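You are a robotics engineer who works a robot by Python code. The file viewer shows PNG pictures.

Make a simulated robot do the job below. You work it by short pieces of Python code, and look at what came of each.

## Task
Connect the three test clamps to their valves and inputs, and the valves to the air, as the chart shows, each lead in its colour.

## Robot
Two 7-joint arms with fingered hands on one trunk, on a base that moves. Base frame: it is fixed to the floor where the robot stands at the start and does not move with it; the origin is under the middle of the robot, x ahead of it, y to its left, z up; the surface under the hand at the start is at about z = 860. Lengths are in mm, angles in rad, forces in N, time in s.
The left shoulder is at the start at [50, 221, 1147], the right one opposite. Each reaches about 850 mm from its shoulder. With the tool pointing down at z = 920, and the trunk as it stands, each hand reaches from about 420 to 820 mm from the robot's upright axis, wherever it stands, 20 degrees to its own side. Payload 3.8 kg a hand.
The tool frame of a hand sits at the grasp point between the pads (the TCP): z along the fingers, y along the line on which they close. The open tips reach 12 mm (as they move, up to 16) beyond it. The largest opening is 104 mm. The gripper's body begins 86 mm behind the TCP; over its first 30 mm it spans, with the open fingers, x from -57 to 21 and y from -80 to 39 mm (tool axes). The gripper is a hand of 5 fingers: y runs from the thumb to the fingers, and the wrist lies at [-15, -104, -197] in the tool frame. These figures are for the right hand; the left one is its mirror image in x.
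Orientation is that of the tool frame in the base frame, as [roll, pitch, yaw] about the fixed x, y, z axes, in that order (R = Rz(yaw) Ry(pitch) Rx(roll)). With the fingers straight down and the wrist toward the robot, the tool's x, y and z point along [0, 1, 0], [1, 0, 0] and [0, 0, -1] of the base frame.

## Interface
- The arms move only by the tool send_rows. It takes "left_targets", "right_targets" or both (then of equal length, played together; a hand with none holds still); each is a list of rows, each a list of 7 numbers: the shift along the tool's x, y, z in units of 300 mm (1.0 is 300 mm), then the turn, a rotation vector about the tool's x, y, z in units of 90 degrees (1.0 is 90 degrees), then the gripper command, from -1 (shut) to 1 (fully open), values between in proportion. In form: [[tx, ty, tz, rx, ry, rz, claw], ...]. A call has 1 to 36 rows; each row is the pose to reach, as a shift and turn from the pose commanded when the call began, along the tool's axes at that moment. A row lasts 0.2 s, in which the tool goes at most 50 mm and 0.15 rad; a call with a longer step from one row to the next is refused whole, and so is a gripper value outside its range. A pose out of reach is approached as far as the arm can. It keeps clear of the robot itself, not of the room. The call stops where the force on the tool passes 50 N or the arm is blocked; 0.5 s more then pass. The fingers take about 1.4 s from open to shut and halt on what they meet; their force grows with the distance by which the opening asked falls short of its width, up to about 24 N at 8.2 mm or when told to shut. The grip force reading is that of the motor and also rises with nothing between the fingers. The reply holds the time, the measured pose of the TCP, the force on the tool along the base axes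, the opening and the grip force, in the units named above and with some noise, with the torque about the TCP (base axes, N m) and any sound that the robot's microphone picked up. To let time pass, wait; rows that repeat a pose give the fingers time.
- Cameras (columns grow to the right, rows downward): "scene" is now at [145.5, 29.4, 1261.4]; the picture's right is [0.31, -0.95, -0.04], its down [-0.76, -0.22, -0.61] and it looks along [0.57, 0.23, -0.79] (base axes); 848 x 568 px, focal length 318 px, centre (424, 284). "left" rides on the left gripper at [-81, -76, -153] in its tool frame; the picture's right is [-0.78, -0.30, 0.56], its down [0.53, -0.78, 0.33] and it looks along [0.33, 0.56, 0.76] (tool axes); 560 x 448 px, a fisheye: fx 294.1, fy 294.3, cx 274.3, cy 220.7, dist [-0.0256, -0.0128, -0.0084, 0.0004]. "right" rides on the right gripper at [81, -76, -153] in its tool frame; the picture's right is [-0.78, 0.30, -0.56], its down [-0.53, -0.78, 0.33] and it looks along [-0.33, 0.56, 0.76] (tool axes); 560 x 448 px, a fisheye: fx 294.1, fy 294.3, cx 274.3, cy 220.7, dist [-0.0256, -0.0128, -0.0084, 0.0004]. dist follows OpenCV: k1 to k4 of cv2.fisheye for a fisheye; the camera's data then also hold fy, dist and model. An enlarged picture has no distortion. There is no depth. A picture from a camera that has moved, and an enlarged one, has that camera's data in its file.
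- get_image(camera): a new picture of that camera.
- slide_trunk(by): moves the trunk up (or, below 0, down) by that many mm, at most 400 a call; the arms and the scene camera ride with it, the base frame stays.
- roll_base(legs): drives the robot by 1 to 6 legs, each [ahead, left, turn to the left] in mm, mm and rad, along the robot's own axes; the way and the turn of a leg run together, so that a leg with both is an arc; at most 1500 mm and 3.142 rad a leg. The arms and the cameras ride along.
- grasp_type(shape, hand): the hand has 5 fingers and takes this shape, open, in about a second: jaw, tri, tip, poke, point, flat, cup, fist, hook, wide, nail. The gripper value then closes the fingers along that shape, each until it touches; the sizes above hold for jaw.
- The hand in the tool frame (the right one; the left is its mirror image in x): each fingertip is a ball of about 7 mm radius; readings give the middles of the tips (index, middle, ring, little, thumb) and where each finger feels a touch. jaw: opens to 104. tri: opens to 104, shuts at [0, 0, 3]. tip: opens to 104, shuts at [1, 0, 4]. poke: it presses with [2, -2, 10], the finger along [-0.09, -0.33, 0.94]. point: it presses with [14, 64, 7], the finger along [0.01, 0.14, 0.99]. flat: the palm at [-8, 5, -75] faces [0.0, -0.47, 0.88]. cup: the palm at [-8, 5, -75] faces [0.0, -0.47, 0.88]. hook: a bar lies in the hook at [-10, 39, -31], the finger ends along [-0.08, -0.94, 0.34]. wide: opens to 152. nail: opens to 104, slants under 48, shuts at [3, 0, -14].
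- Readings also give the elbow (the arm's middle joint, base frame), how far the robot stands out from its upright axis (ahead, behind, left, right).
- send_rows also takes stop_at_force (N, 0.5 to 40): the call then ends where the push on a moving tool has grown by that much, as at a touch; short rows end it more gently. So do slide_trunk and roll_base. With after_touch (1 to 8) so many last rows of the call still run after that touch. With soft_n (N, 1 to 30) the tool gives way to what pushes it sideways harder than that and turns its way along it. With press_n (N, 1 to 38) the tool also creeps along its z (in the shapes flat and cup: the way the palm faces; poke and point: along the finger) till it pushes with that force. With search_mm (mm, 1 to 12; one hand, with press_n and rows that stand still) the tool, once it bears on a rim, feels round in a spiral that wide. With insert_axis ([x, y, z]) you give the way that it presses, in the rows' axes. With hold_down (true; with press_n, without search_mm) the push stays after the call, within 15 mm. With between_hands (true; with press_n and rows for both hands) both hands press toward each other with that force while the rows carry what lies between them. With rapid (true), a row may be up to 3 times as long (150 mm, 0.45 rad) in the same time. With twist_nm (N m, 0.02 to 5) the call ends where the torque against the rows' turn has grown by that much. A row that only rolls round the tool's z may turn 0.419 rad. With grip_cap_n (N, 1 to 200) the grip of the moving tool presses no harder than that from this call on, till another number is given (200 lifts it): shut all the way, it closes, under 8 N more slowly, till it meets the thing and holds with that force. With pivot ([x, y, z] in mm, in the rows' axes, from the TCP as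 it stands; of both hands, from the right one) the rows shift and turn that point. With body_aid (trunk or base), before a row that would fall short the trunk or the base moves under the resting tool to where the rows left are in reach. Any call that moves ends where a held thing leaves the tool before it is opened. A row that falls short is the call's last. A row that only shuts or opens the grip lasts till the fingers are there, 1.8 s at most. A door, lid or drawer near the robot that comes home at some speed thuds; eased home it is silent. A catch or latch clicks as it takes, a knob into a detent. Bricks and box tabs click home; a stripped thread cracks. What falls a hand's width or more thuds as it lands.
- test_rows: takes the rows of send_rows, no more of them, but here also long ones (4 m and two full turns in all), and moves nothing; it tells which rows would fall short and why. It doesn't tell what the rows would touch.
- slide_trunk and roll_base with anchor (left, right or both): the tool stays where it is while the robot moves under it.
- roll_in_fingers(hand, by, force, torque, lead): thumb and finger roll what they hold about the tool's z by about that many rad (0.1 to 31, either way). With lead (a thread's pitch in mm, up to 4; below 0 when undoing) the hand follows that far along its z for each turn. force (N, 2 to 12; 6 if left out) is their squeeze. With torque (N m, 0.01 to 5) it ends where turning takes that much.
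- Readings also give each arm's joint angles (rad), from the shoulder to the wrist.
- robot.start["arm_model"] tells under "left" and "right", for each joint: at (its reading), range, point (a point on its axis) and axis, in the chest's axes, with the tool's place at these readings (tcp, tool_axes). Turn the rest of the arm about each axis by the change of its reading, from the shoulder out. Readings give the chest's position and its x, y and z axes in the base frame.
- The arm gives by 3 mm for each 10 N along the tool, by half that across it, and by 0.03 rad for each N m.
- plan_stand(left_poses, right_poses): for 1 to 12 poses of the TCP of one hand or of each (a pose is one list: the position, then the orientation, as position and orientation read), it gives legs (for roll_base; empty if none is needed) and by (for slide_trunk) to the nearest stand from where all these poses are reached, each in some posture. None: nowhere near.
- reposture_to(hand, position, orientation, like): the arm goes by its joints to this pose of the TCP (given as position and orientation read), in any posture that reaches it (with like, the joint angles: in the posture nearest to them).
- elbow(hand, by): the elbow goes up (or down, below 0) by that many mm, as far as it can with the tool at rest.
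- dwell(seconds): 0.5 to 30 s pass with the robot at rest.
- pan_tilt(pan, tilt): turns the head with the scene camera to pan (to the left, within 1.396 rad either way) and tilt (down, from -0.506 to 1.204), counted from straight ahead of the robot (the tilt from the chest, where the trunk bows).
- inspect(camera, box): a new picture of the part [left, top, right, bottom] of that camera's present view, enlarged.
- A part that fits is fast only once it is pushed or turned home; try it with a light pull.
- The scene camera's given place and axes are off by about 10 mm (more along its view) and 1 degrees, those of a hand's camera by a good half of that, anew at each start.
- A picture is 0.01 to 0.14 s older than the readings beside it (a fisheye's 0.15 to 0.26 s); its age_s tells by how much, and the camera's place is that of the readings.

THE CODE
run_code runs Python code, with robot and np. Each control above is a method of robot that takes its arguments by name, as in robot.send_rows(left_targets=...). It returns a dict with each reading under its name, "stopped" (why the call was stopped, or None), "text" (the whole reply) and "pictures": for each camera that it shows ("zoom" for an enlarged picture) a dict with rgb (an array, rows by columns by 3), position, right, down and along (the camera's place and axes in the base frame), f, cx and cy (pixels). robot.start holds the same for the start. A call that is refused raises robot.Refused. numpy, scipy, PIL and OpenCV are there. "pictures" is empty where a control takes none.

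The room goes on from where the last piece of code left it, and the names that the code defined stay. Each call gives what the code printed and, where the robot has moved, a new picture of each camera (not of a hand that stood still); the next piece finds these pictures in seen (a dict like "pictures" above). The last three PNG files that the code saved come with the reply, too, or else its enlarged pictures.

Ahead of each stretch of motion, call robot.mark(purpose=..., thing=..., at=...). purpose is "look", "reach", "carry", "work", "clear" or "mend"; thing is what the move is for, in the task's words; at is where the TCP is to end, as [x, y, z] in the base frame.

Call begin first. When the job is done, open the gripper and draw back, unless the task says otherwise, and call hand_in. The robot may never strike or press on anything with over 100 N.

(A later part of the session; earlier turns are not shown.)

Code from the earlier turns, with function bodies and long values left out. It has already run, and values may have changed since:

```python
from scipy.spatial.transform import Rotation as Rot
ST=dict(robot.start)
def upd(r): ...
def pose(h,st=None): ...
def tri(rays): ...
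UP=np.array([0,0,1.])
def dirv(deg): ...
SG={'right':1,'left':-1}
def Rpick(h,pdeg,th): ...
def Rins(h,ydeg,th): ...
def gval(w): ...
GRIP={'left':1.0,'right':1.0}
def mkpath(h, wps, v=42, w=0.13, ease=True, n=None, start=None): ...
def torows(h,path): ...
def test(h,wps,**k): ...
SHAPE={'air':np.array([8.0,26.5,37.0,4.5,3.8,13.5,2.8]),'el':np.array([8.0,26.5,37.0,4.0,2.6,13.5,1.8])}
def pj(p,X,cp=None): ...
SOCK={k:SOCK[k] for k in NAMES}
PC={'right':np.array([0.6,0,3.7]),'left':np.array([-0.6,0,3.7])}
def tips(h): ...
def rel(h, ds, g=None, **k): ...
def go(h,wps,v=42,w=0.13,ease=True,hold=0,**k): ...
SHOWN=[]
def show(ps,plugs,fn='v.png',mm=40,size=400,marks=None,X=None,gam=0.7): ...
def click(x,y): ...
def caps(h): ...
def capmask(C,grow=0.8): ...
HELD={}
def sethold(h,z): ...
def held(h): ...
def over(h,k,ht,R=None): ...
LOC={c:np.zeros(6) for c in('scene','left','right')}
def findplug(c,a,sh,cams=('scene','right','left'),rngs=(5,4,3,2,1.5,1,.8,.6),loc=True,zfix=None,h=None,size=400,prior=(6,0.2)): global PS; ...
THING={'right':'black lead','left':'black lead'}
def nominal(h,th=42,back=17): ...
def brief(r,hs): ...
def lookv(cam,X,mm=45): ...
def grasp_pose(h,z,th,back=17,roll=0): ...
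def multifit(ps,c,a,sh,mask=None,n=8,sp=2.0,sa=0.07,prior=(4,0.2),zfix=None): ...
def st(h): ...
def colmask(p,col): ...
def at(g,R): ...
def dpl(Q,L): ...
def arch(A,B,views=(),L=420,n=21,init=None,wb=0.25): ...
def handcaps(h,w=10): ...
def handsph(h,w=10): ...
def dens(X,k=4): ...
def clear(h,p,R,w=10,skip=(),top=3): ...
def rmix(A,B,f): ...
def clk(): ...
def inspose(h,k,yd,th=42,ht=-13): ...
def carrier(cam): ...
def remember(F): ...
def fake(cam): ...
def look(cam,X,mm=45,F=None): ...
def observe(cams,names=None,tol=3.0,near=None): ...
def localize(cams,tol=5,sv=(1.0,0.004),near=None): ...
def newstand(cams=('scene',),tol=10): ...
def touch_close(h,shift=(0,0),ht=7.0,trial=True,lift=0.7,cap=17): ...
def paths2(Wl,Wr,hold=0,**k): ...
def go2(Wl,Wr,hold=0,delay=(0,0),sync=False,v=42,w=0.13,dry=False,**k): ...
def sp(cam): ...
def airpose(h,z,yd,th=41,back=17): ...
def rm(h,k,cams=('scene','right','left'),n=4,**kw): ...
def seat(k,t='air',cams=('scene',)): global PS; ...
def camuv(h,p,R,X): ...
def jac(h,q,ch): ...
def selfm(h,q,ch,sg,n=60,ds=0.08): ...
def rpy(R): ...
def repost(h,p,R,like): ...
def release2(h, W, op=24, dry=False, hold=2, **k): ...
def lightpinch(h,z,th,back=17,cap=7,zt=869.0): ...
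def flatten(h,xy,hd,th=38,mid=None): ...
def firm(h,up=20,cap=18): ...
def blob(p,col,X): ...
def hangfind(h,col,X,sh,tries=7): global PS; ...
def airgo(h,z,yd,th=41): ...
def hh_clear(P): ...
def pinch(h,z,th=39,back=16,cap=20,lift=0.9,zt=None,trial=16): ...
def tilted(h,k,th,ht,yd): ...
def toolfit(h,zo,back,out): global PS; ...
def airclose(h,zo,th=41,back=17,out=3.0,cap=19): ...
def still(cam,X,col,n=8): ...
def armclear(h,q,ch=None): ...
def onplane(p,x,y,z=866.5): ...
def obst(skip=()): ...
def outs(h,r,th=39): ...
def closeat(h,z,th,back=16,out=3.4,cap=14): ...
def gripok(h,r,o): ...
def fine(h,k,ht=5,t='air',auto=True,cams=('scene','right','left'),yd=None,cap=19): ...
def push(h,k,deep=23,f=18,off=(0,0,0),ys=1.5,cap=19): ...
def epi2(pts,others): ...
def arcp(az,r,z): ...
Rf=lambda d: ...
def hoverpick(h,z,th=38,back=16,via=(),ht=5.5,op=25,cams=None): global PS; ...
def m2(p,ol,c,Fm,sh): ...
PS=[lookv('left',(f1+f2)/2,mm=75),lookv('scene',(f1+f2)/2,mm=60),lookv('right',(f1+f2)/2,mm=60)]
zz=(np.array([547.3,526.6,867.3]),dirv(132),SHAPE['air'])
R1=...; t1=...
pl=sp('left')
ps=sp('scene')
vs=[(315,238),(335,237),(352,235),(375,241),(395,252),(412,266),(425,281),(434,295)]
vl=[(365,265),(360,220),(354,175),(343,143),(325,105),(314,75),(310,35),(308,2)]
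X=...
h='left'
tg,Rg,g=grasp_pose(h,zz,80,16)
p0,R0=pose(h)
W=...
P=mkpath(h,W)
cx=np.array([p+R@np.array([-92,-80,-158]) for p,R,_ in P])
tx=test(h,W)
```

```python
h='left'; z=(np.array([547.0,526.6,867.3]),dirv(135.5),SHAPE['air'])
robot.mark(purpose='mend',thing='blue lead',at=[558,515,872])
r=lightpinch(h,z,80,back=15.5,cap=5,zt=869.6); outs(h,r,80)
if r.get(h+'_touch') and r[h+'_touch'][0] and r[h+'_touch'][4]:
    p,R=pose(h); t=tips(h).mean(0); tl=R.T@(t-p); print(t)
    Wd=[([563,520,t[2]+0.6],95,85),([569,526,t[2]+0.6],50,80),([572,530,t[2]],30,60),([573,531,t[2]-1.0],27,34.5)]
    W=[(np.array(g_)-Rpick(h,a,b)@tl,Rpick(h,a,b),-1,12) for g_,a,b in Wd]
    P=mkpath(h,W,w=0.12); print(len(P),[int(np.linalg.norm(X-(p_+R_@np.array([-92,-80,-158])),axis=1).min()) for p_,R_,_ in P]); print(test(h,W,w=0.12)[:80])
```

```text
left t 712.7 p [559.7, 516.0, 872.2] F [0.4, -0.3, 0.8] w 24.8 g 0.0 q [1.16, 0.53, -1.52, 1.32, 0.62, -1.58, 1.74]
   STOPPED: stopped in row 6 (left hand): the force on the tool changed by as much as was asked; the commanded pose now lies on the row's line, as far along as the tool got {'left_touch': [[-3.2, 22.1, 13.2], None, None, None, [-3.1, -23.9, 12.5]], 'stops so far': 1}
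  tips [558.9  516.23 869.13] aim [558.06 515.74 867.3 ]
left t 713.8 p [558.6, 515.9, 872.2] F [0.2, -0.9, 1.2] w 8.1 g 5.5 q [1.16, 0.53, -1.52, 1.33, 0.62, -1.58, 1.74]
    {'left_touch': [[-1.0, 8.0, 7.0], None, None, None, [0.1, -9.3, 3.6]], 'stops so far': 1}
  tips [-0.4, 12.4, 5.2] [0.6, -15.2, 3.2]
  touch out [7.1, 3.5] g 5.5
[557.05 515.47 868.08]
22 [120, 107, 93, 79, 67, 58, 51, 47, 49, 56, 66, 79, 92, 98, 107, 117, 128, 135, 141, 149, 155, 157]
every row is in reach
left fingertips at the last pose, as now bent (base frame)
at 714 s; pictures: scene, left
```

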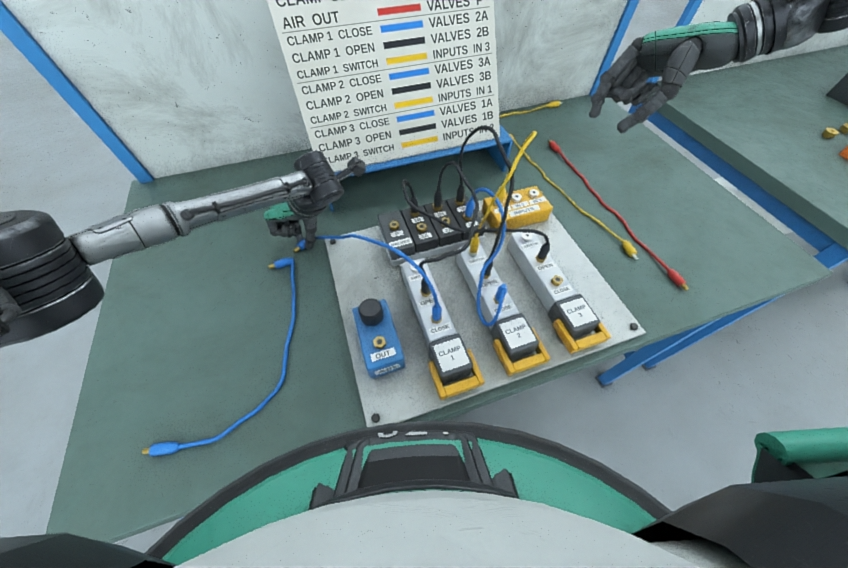

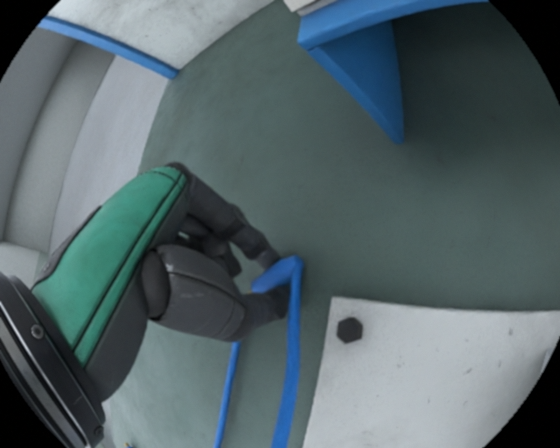

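```python
Wd=[([563,520,869.0],95,85),([569,526,869.0],50,80),([572,530,868.8],30,60),([573,531,868.4],27,34.5)]
W=[(np.array(g_)-Rpick(h,a,b)@tl,Rpick(h,a,b),-1,12) for g_,a,b in Wd]
robot.mark(purpose='mend',thing='blue lead',at=W[-1][0].tolist())
r=go(h,W,w=0.12,hold=1); st(h); outs(h,r,34.5); print(tips(h).mean(0))
HELD[h]=nominal(h,34.5,16)+(SHAPE['air'],); LOC[h]=np.zeros(6)
c,a,sh=held('left'); pl=lookv('left',c-10*a); t=tips('left')
z=multifit([pl],c,a,sh,mask=capmask(caps('left')),n=4)
print(z[0],z[1],z[3],'pinch',z[0]-16*z[1],'tips',t.mean(0))
show([pl],[z[:3]],size=600,mm=30,marks={'i':t[0],'t':t[1]})
```

```text
left t 719.0 p [570.3, 529.5, 872.5] F [0.3, 0.2, 1.8] w 7.7 g 2.6 q [0.88, 0.97, -1.5, 1.72, -0.32, -0.6, 0.51]
    {'left_touch': [[-1.0, 7.3, 3.6], None, None, None, [-0.4, -9.1, 2.6]], 'stops so far': 1}
  err [-0.2   1.34  1.8 ] [0.23 0.16 0.05]
  tips [-0.6, 10.3, 5.7] [-1.0, -12.2, 3.2]
  touch out [2.9, 1.8] g 2.6
[572.72 531.82 869.32]
scores [(38, 0.0), (38, 0.3), (32, 0.9), (14, 12.1)]
[590.93 541.57 872.25] [0.84 0.49 0.21] [(58, 0.04)] pinch [577.44 533.67 868.83] tips [572.72 531.82 869.32]
at 719 s; pictures: scene, left, v.png
```

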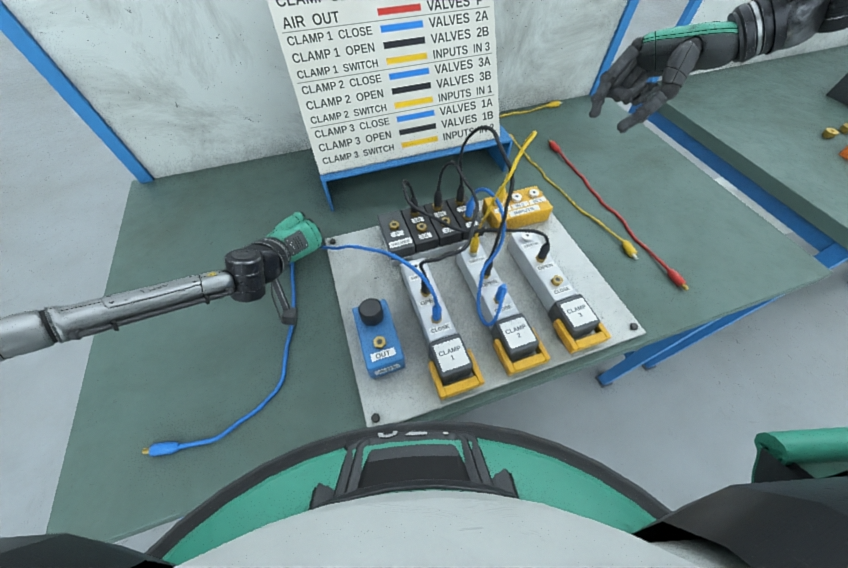

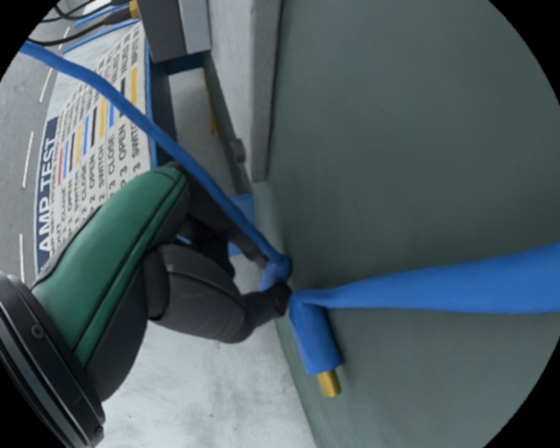

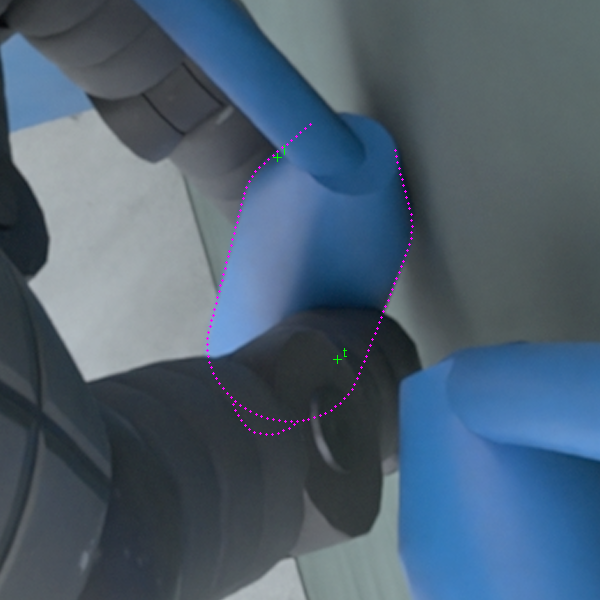

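```python
r=rel(h,[[1,0.5,0.3],[3,1.5,0.3],[3,1.5,0.3],[3,1.5,0.3]],g=gval(21)); st(h)
LOC[h]=np.zeros(6)
c=np.array([590.9,541.6,867.3]); a=dirv(30); pl=lookv('left',c-10*a); pr=lookv('right',c-10*a); t=tips('left')
z=multifit([pl],c,a,SHAPE['air'],mask=capmask(caps('left')),n=6,zfix=867.3)
print(z[0],z[1],z[3],'pinch',z[0]-14*z[1],'tips',t.mean(0))
show([pl,pr],[z[:3]],size=600,mm=30,marks={'i':t[0],'t':t[1]})
```

```text
left t 720.3 p [573.9, 530.7, 872.6] F [0.8, 0.2, -0.4] w 22.1 g 0.1 q [0.88, 0.97, -1.5, 1.71, -0.32, -0.59, 0.51]
    {'stops so far': 1}
  tips [0.1, 18.4, 4.4] [0.0, -18.6, 3.4]
scores [(49, 0.0), (49, 0.1), (49, 0.1), (47, 0.4), (25, 6.1)]
[593.22 543.19 867.48] [ 0.87  0.49 -0.  ] [(71, 0.04)] pinch [580.98 536.39 867.51] tips [576.73 532.26 870.41]
at 720 s; pictures: scene, left, v.png
```

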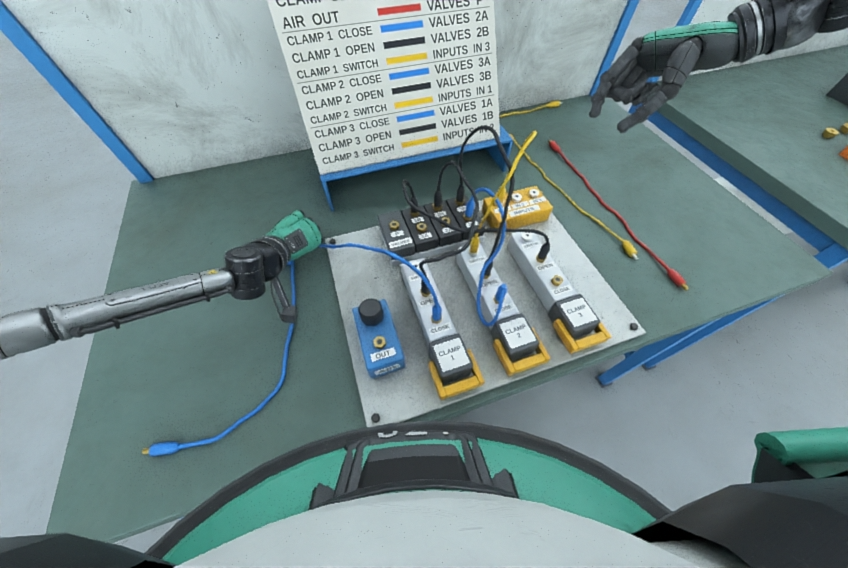

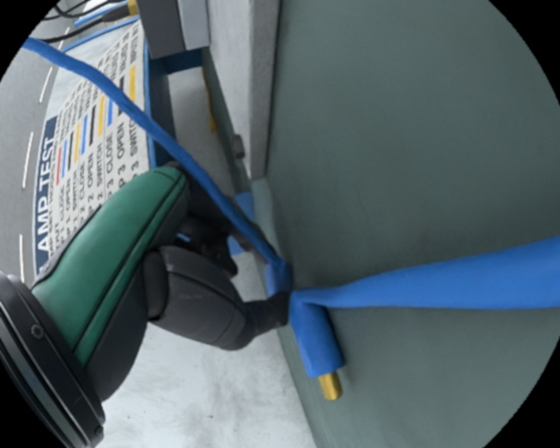

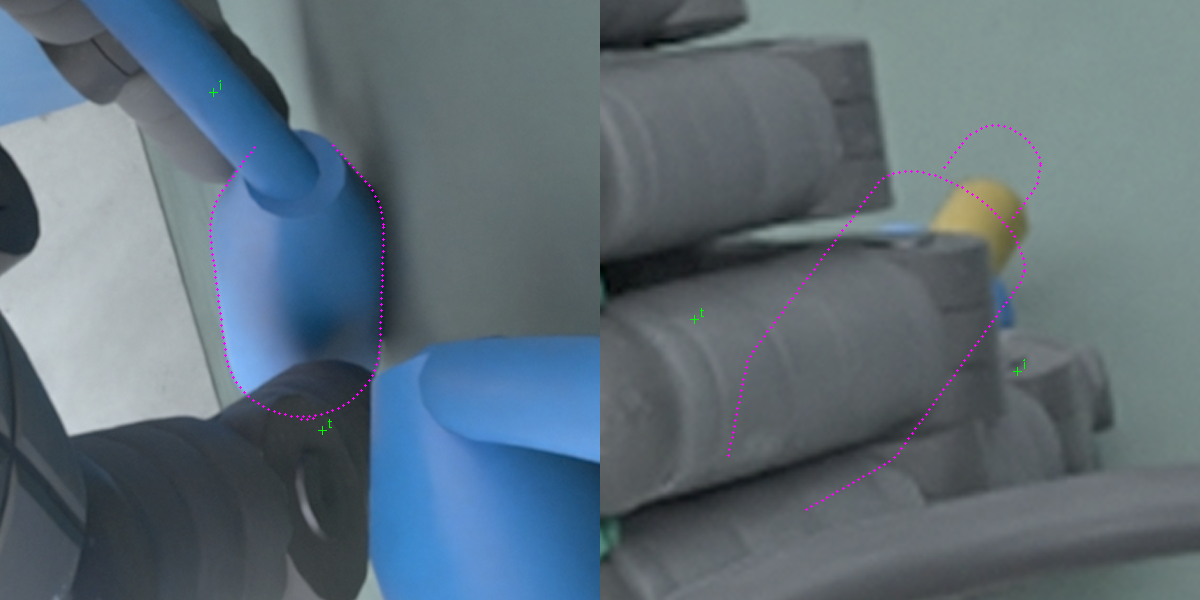

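```python
def closedeep(h,z,th,back=14.5,zt=867.6,cap=14,lift=14):
    p,R=pose(h); t=tips(h).mean(0); tl=R.T@(t-p)
    R1=Rpick(h,np.degrees(np.arctan2(z[1][1],z[1][0])),th); g=np.r_[(z[0]-back*z[1])[:2],zt]; g1=g-R1@tl
    robot.mark(purpose='reach',thing=THING[h],at=g1.tolist())
    P=mkpath(h,[(g1+[0,0,1.5],R1,GRIP[h],3),(g1,R1,GRIP[h],1.0)],w=0.05,ease=False); P+=[P[-1]]
    r=upd(robot.send_rows(**{h+'_targets':torows(h,P)})); brief(r,[h]); print('  tips',tips(h).mean(0),'aim',g)
    fz=r[h+'_ft_force'][2]; up=float(np.clip((fz-1.5)*0.35,0,1.2)) if r.get(h+'_touch') else float(np.clip(zt-tips(h).mean(0)[2],-1.2,0))
    r=rel(h,[[0,0,up]]*3,g=[GRIP[h],-1,-1],grip_cap_n=cap); st(h); outs(h,r,th); print('  tips',tips(h).mean(0))
    robot.mark(purpose='carry',thing=THING[h],at=(pose(h)[0]+[0,0,lift]).tolist())
    r=rel(h,[[0,0,d] for d in (2,6,lift-2,lift)],g=-1); st(h); HELD[h]=nominal(h,th,back)+(z[2],); return r,outs(h,r,th)
r,o=closedeep('left',z,35); print(gripok('left',r,o))
```

```text
left t 721.4 p [579.1, 535.5, 868.5] F [0.1, 0.3, 1.3] w 22.4 g 0.2 q [0.87, 0.95, -1.49, 1.68, -0.32, -0.62, 0.52]
    {'left_touch': [[-3.0, 19.8, 11.7], None, None, None, [-3.8, -21.0, 12.4]], 'stops so far': 1}
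  tips [582.29 536.71 866.78] aim [580.54 536.15 867.6 ]
left t 722.5 p [578.0, 535.0, 869.9] F [0.7, -0.8, 3.0] w 7.5 g 14.8 q [0.87, 0.95, -1.49, 1.69, -0.32, -0.62, 0.52]
    {'left_touch': [[-0.1, 12.6, 9.9], None, None, None, [-0.1, -7.3, 4.1]], 'stops so far': 1}
  tips [-0.6, 14.0, 4.6] [-1.2, -12.2, 3.4]
  touch out [5.8, 2.4] g 14.8
  tips [580.87 535.56 866.89]
left t 723.8 p [579.5, 534.6, 881.7] F [0.6, -0.3, -0.1] w 6.3 g 5.9 q [0.9, 0.97, -1.5, 1.72, -0.27, -0.63, 0.48]
    {'left_touch': [[-0.6, 9.3, 3.8], None, None, None, [-0.9, -6.9, 3.9]], 'stops so far': 1}
  tips [-1.2, 14.4, 4.5] [-0.2, -11.8, 2.7]
  touch out [2.7, 3.0] g 5.9
False
at 724 s; pictures: scene, left
```

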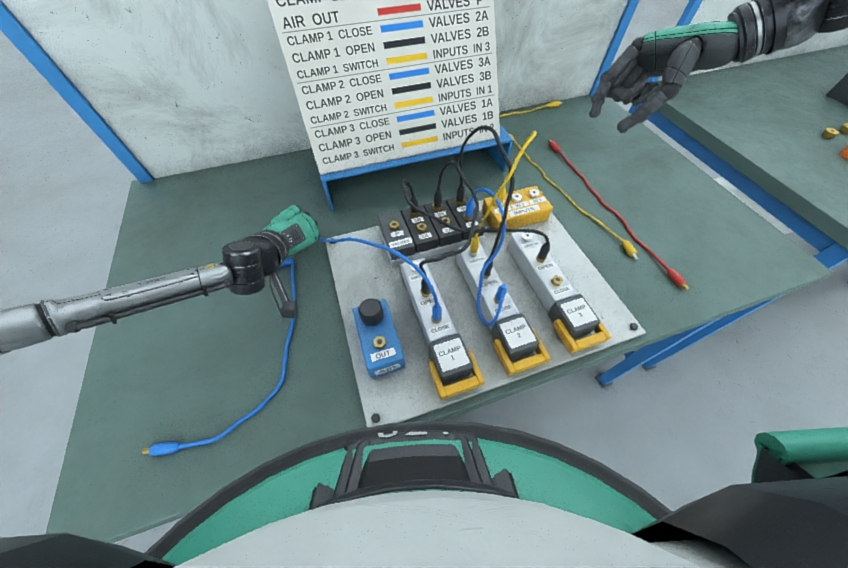

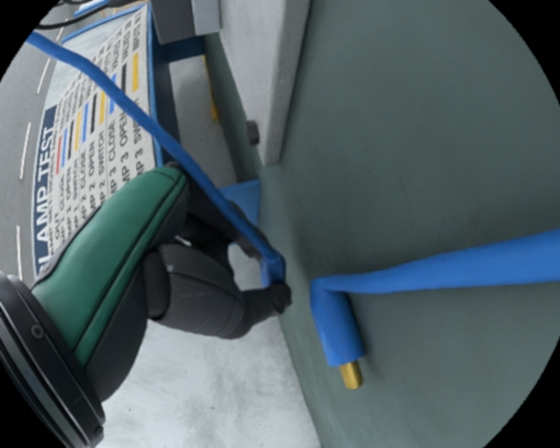

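```python
LOC[h]=np.zeros(6)
def inhand(h,th,n=4,size=700):
    c,a,sh=held(h); pl=lookv(h,c-10*a); t=tips(h)
    z=multifit([pl],c,a,sh,mask=capmask(caps(h)),n=n); p,R=pose(h); ct,at=R.T@(z[0]-p),R.T@z[1]; f=np.array(ST[h+'_fingertips'])[[0,4]]
    nn=np.array([SG[h]*at[2],0,-SG[h]*at[0]]); nn/=np.linalg.norm(nn)
    print('face',ct,'axis',at,'theta',round(np.degrees(np.arcsin(abs(at[0]))),1),'back',((ct-f)@at).round(1),'plug out',round(ct@nn,2),'tips out',(f@nn).round(2),z[3])
    show([pl],[z[:3]],size=size,mm=30,marks={'i':t[0],'t':t[1]}); return z
z=inhand('left',35); print(r['text']); clk()
```

```text
scores [(45, 0.0), (45, 0.2), (45, 0.2), (45, 0.4)]
face [ 9.07  1.61 18.08] axis [ 0.58 -0.05  0.82] theta 35.2 back [17.6 17.3] plug out 3.03 tips out [3.58 1.72] [(66, 0.04)]
time: 723.8
left_position: [579.5, 534.6, 881.7]
left_orientation: [-3.132, -0.965, 0.498]
left_ft_force: [0.6, -0.3, -0.1]
left_ft_torque: [0.01, -0.02, 0.0]
left_width: 6.3
left_grip_force: 5.9
left_shape: tip
left_fingertips: [[-1.2, 14.4, 4.5], [7.9, -2.4, -58.6], [25.2, -7.2, -64.0], [36.1, -5.5, -69.3], [-0.2, -11.8, 2.7]]
left_touch: [[-0.6, 9.3, 3.8], -, -, -, [-0.9, -6.9, 3.9]]
left_joint angles: [0.897, 0.974, -1.496, 1.723, -0.269, -0.628, 0.48]
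left_elbow: [199.9, 769.9, 1156.4]
right_position: [469.6, 10.4, 1150.0]
right_orientation: [3.138, -0.732, 2.064]
right_ft_force: [-0.2, 0.3, 0.2]
right_ft_torque: [-0.01, 0.02, 0.01]
right_width: 31.1
right_grip_force: 0.0
right_shape: tip
right_fingertips: [[0.3, 21.8, 4.2], [-8.2, -2.7, -47.7], [-24.9, -7.2, -54.9], [-35.9, -7.7, -62.0], [0.2, -23.5, 2.4]]
right_joint angles: [1.583, 1.162, -1.518, 1.293, 2.443, -1.272, -0.321]
right_elbow: [112.0, -148.3, 1275.6]
left joints allow a turn about the tool's z of: [3.84, -3.491]
trunk travel left (down, up): [-350.0, 107.0]
robot x, y, heading: [-1.3, 342.0, -0.087]
stands out: [585.0, 361.0, 515.0, 531.0]
chest position: [-23.8, 342.2, 1278.1]
chest axes: [[0.9956, -0.0884, -0.032], [0.0885, 0.9961, 0.0], [0.0319, -0.0028, 0.9995]]
head pan, tilt: [-0.052, 0.949]
stops so far: 1
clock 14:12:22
at 724 s; pictures: v.png
```

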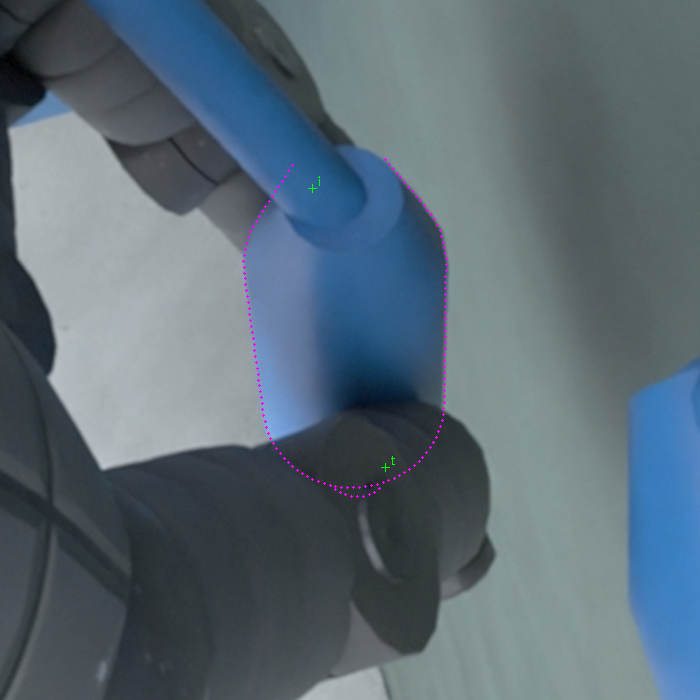

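```python
h='left'; sethold(h,(z[0]-3*z[1],z[1],z[2]))
hp,hR=inspose('left','2A',25,th=38,ht=14); p0,R0=pose(h)
robot.mark(purpose='carry',thing='blue lead to VALVES 2A',at=hp.tolist())
r=go(h,[(p0+[-8,-6,14],R0,-1,8),(p0+[-25,-18,42],rmix(R0,hR,0.1),-1,12)],w=0.06); st(h); outs(h,r,35)
LOC[h]=np.zeros(6); z=inhand('left',35)
```

```text
left t 725.6 p [553.5, 515.4, 925.5] F [0.0, 0.2, -0.5] w 6.7 g 6.3 q [0.93, 1.04, -1.46, 1.92, -0.12, -0.77, 0.55]
    {'left_touch': [[-0.9, 9.8, 3.4], None, None, None, [0.3, -8.0, 3.5]], 'stops so far': 1}
  err [-1.  -1.2  1.8] [-0.2  -0.3   0.27]
  tips [-0.5, 12.8, 5.1] [0.2, -13.6, 4.4]
  touch out [2.7, 1.8] g 6.3
scores [(47, 0.0), (47, 0.1), (47, 0.2), (26, 3.0)]
face [ 9.04  1.91 18.27] axis [ 0.58 -0.01  0.82] theta 35.3 back [16.3 16.3] plug out 3.19 tips out [3.36 2.38] [(68, 0.04)]
at 726 s; pictures: scene, left, v.png
```

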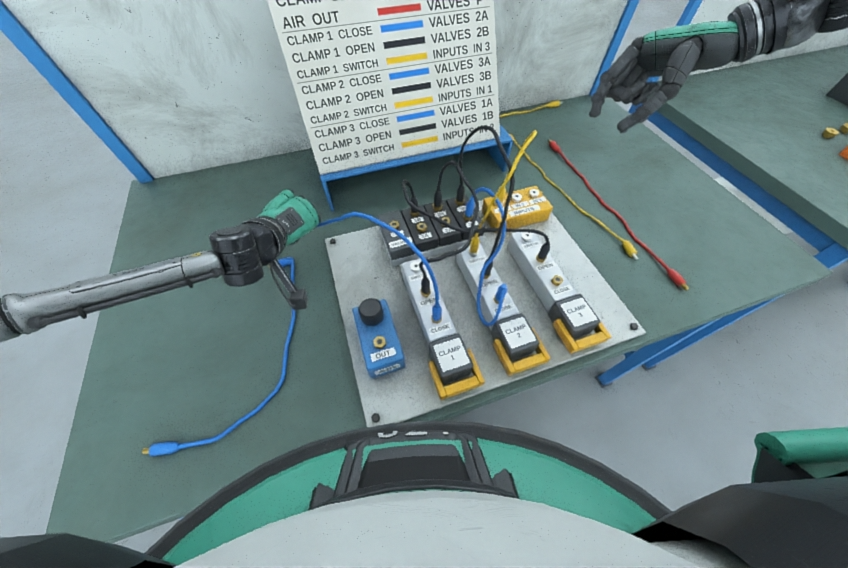

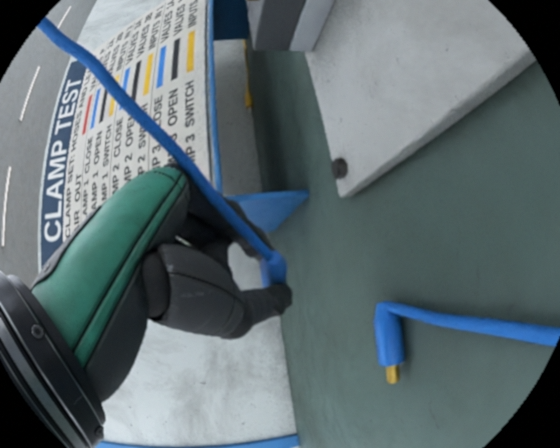

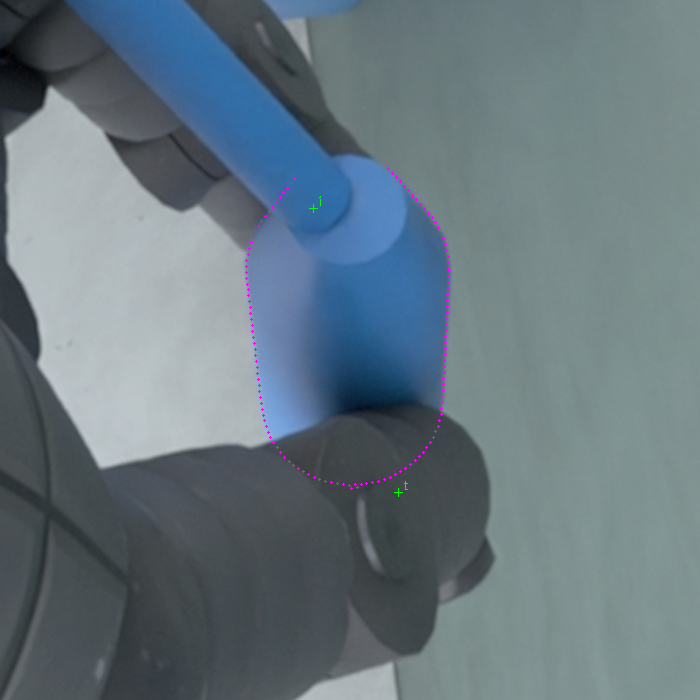

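```python
h='left'; sethold(h,(z[0]-3*z[1],z[1],z[2])); p0,R0=pose(h)
hp,hR=over(h,'2A',16,Rins(h,25,36)); print(hp)
W=[(np.array([520,465,990.]),rmix(R0,hR,0.3),-1,34),(np.array([500,385,1075.]),rmix(R0,hR,0.68),-1,40),(np.array([497,290,1120.]),rmix(R0,hR,0.95),-1,38),(np.array([499,228,1095.]),hR,-1,30),(np.array([503,217,1030.]),hR,-1,24),(hp+[-5,-1,22],hR,-1,16),(hp,hR,-1,8)]
tx=test(h,W); print(tx[:100])
if tx.startswith('every'):
    robot.mark(purpose='carry',thing='blue lead to VALVES 2A',at=hp.tolist())
    r=go(h,W,hold=1); st(h); outs(h,r,36)
    if not r['stopped']: z=rm(h,'2A')
```

```text
[518.74 221.52 970.3 ]
every row is in reach
left fingertips at the last pose, as now bent (base frame): [[531.0, 225.0, 96
left t 731.5 p [516.0, 221.9, 970.7] F [0.5, -0.3, 0.6] w 7.5 g 6.3 q [0.85, 0.3, -1.2, 1.7, 0.1, -1.31, 1.98]
    {'left_touch': [[-0.4, 8.8, 3.6], None, None, None, [0.4, -6.6, 4.7]], 'stops so far': 1}
  err [-2.74  0.38  0.4 ] [-0.17 -0.07 -0.15]
  tips [-0.5, 12.8, 5.1] [-0.4, -12.8, 2.7]
  touch out [2.4, 2.4] g 6.3
scene n=6 was 0.16 now 0.10/0.15 ; right n=1 ; left n=0
scores [(54, 0.0), (53, 0.1), (43, 2.9), (40, 1.8)]
tool face [ 7.46 -0.31 14.01] axis [ 0.59 -0.03  0.81] | base axis [-0.02  0.   -1.  ] fit [(75, 0.07), (60, 0.07)]
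tip - socket [-5.56  0.45 17.79]
at 731 s; pictures: scene, left, v.png
```

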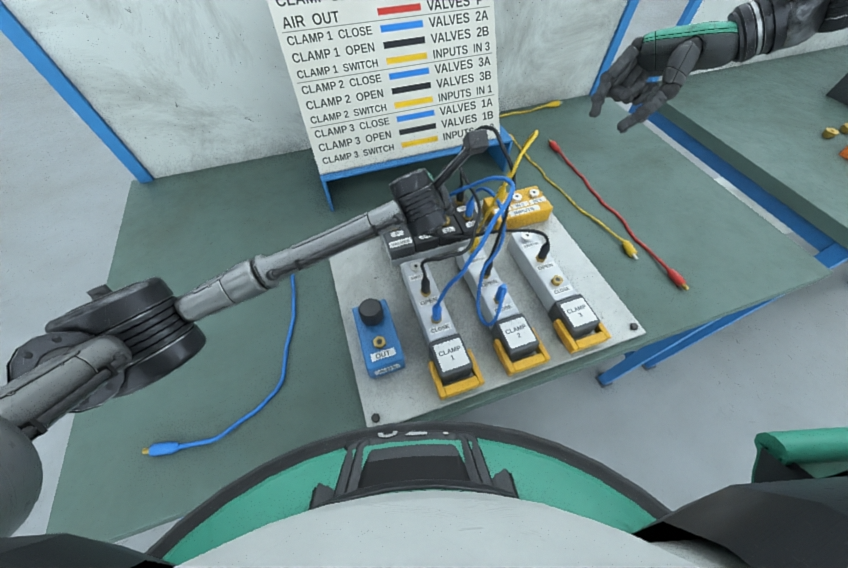

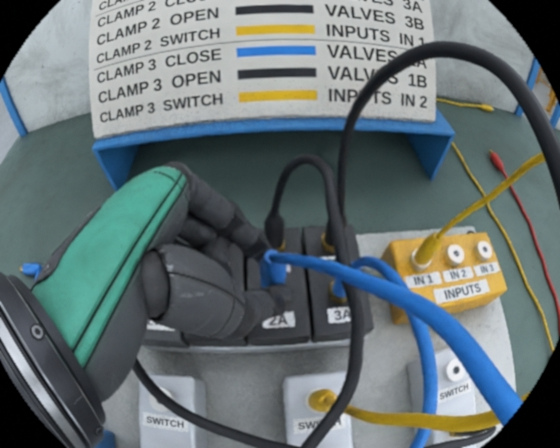

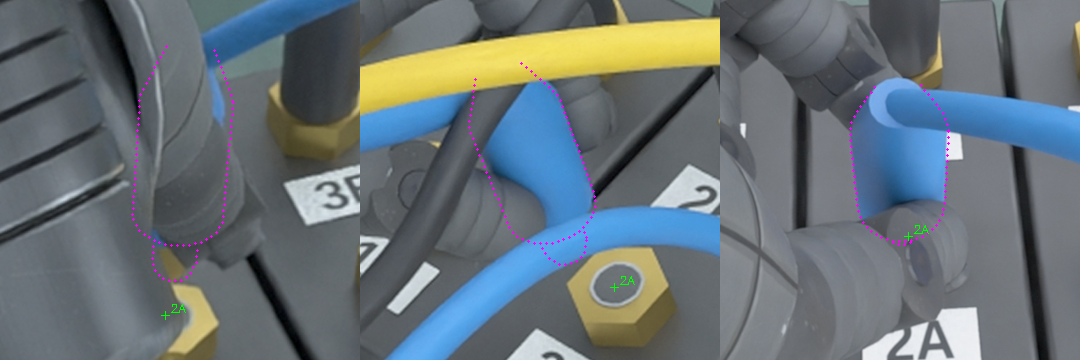

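```python
robot.mark(purpose='carry',thing='blue lead to VALVES 2A',at=over(h,'2A',5)[0].tolist())
r=fine('left','2A',auto=False)
show(PS,[held('left')],X=SOCK['2A']+[0,0,10],size=520,mm=22,marks={'2A':SOCK['2A']}); clk()
```

```text
{'O3-1B': ('p', -12), '2B': ('i', 9), 'O2-3B': ('c', 14)}
left t 732.7 p [521.7, 220.6, 957.8] F [0.0, -0.6, 0.2] w 7.5 g 6.1 q [0.83, 0.3, -1.22, 1.66, 0.06, -1.27, 1.99]
    {'left_touch': [[0.3, 9.1, 4.0], None, None, None, [-0.2, -7.5, 3.4]], 'stops so far': 1}
  err [ 0.83 -0.87 -0.1 ] [0.34 0.28 0.06]
  tips [-0.5, 12.8, 5.1] [-0.4, -12.8, 2.7]
  touch out [2.3, 2.3] g 6.1
scene n=6 was 0.14 now 0.06/0.14 ; right n=1 ; left n=0
scores [(79, 0.0), (78, 0.0), (62, 4.9), (59, 1.1)]
tool face [ 5.92  0.44 11.75] axis [ 0.6  -0.02  0.8 ] | base axis [-0.    0.02 -1.  ] fit [(5, 0.04), (91, 0.06), (52, 0.08)]
tip - socket [ 1.33 -0.22  7.63]
tilt 0.9 good True
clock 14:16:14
at 733 s; pictures: scene, left, v.png
```

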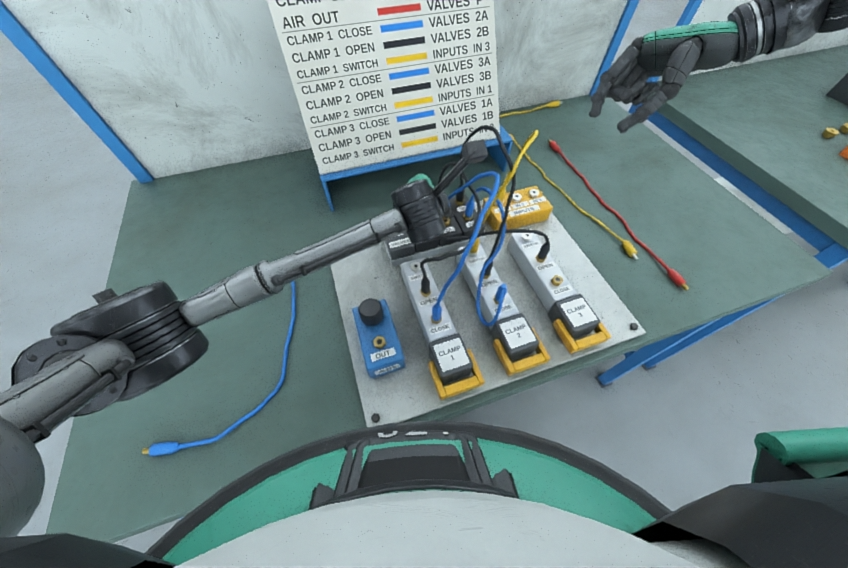

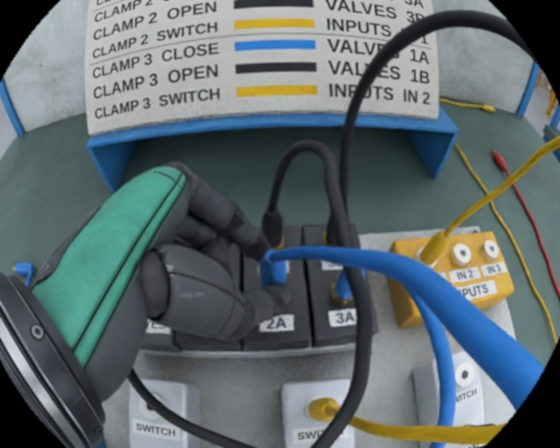

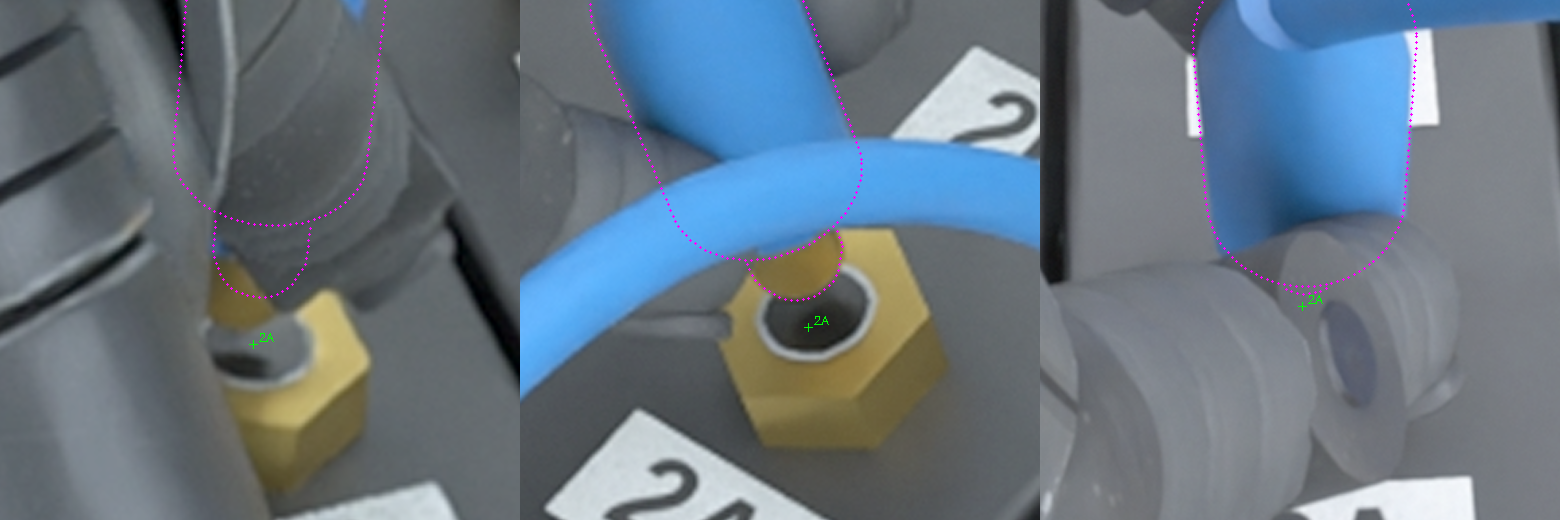

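```python
def disp(i,X):
    p,M,size=SHOWN[i]; return M@np.r_[pj(p,X),1]+[i*size,0]
c,a,sh=held(h); tip=c+13*a; print(disp(0,tip),disp(1,tip),disp(1,SOCK['2A']))
X_,e=tri([click(*(disp(0,tip)+[-18,30])),click(*(disp(1,tip)+disp(1,SOCK['2A'])-[817,313]))]); print(X_-SOCK['2A'],e,tip-SOCK['2A'])
p,R=pose(h); d=(X_-tip)*0.8; HELD[h]=(HELD[h][0]+R.T@d,HELD[h][1],HELD[h][2]); print(HELD[h])
if np.linalg.norm(d)<4:
    r=push(h,'2A'); outs(h,r,36); seat('2A','air',cams=('scene','right'))
```

```text
[258.04 268.71] [800.34 267.76] [807.7  326.81]
[0.67 1.28 4.93] [0.03614012503785354, 0.03614012503771364] [ 1.33 -0.22  7.63]
(array([ 8.25,  0.41, 12.75]), array([ 0.6 , -0.02,  0.8 ]), array([ 8.1 , 25.7 , 37.  ,  4.15,  4.  , 13.  ,  3.3 ]))
left t 734.4 p [521.4, 220.7, 948.4] F [-0.2, 0.2, 2.1] w 7.6 g 10.9 q [0.81, 0.3, -1.22, 1.65, 0.04, -1.23, 2.02]
    {'left_touch': [[-0.2, 8.4, 4.2], None, None, None, [0.2, -6.9, 3.9]], 'stops so far': 1}
  tip-socket by reading [ 0.71  0.46 -3.92]
left t 736.4 p [519.5, 220.3, 937.7] F [-1.4, -0.4, 14.7] w 6.4 g 13.4 q [0.79, 0.3, -1.22, 1.64, 0.0, -1.2, 2.03]
    {'left_touch': [[-7.1, 7.8, 3.9], None, None, None, [-1.2, -6.0, 3.1]], 'stops so far': 1}
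  tip-socket by reading [ -1.02  -0.11 -14.6 ] HEARD None torque [-0.04, 0.04, 0.03]
  tips [-7.6, 12.7, 4.4] [0.1, -11.1, 3.5]
  touch out [8.0, 2.8] g 13.4
at 736 s; pictures: scene, left, v.png
```

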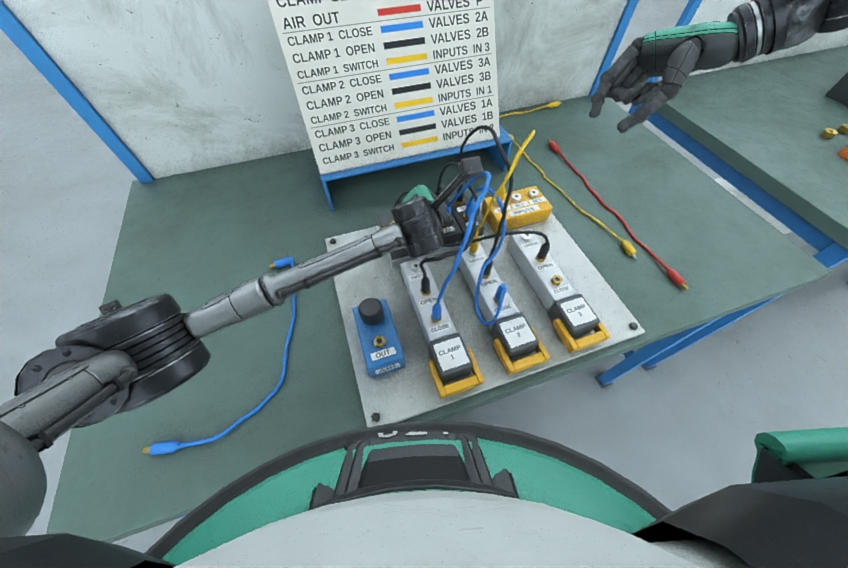

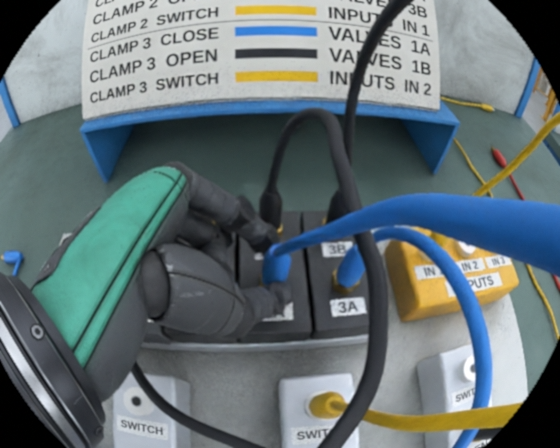

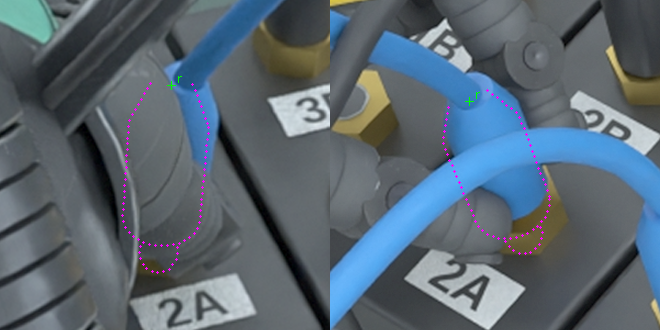

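```python
def insock(h,k,t='air',cams=('scene','right','left'),up=3):
    global PS
    S=SOCK[k]; PS=[p for p in [lookv(c_,S+[0,0,15],mm=45) for c_ in cams] if p is not None]
    z=multifit(PS,S+[0,0,up],-UP,SHAPE[t],mask=capmask(caps(h)),n=4)
    print('face-sock',z[0]-S,'axis',z[1],z[3]); show(PS,[z[:3]],X=S+[0,0,15],size=480,mm=30,marks={k:S}); return z
z=insock('left','2A'); print(tips('left')-SOCK['2A']); clk()
```

```text
scores [(38, 0.0), (35, 4.1), (31, 0.7), (-4, 2.3)]
face-sock [ 0.56 -0.54  6.37] axis [ 0.01  0.06 -1.  ] [(28, 0.28), (70, 0.03), (36, 0.17)]
[[ 12.73  -1.76  14.98]
 [-11.57  -5.68  10.39]]
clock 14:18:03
at 736 s; pictures: v.png
```

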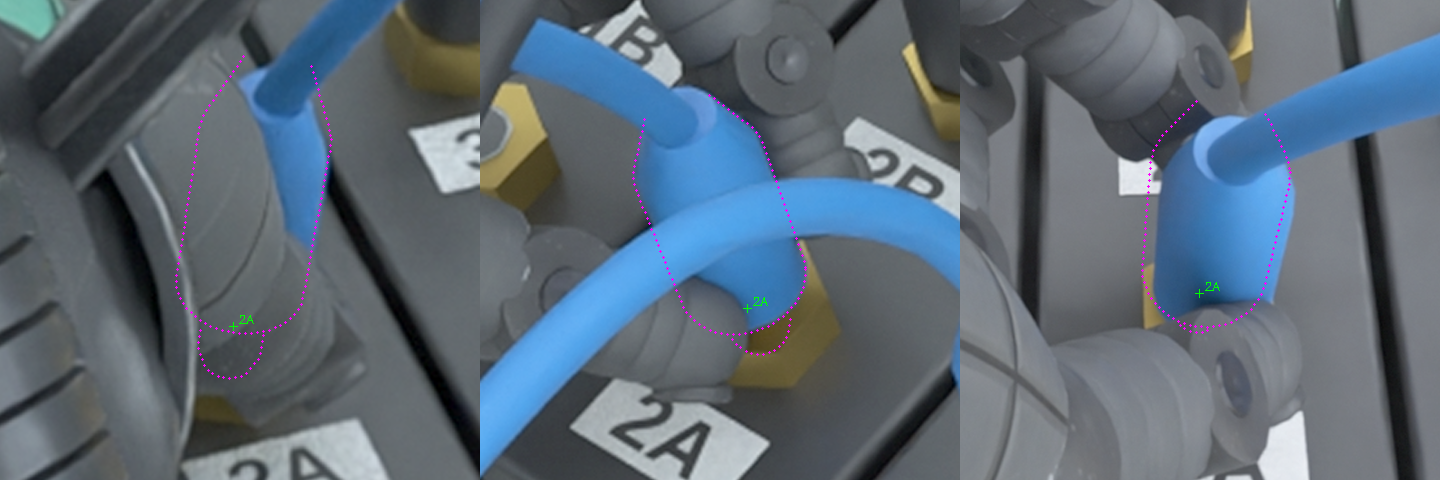

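```python
h='left'; robot.mark(purpose='mend',thing='blue lead into VALVES 2A',at=(pose(h)[0]+[0,0,10]).tolist())
r=rel(h,[[0,0,4],[0,0,8],[0,0,8.5],[0,-1,12],[0.5,-1.5,17],[0.5,-1.5,18.5],[0.5,-1.5,18.5]],g=[-1,-1,gval(22),gval(22),gval(22),gval(22),gval(22)],grip_cap_n=200); st(h)
z=insock('left','2A',up=6); print(tips('left')-SOCK['2A'])
p,R=pose(h); ct,at=R.T@(z[0]-p),R.T@z[1]; f=np.array(ST[h+'_fingertips'])[[0,4]]; nn=np.array([SG[h]*at[2],0,-SG[h]*at[0]]); print('back',(ct-f)@at,'plug out',ct@nn,'tips out',f@nn,'y',(ct-16*at)[1]-f[:,1].mean()); clk()
```

```text
left t 738.5 p [521.0, 219.4, 947.5] F [0.6, 0.2, 0.7] w 23.8 g 0.1 q [0.82, 0.3, -1.22, 1.65, 0.04, -1.24, 2.02]
    {'stops so far': 1}
  tips [-0.2, 19.4, 3.7] [0.1, -19.2, 3.5]
scores [(81, 0.0), (81, 0.0), (72, 0.7), (70, 1.1)]
face-sock [ 0.46 -0.17  4.46] axis [ 0.06 -0.03 -1.  ] [(95, 0.11), (81, 0.1)]
[[ 17.72   5.94  20.89]
 [-17.44  -9.97  20.05]]
back [15.59 16.3 ] plug out -0.22249664043990908 tips out [2.24 1.88] y 0.42652487716402065
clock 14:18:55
at 739 s; pictures: scene, left, v.png
```

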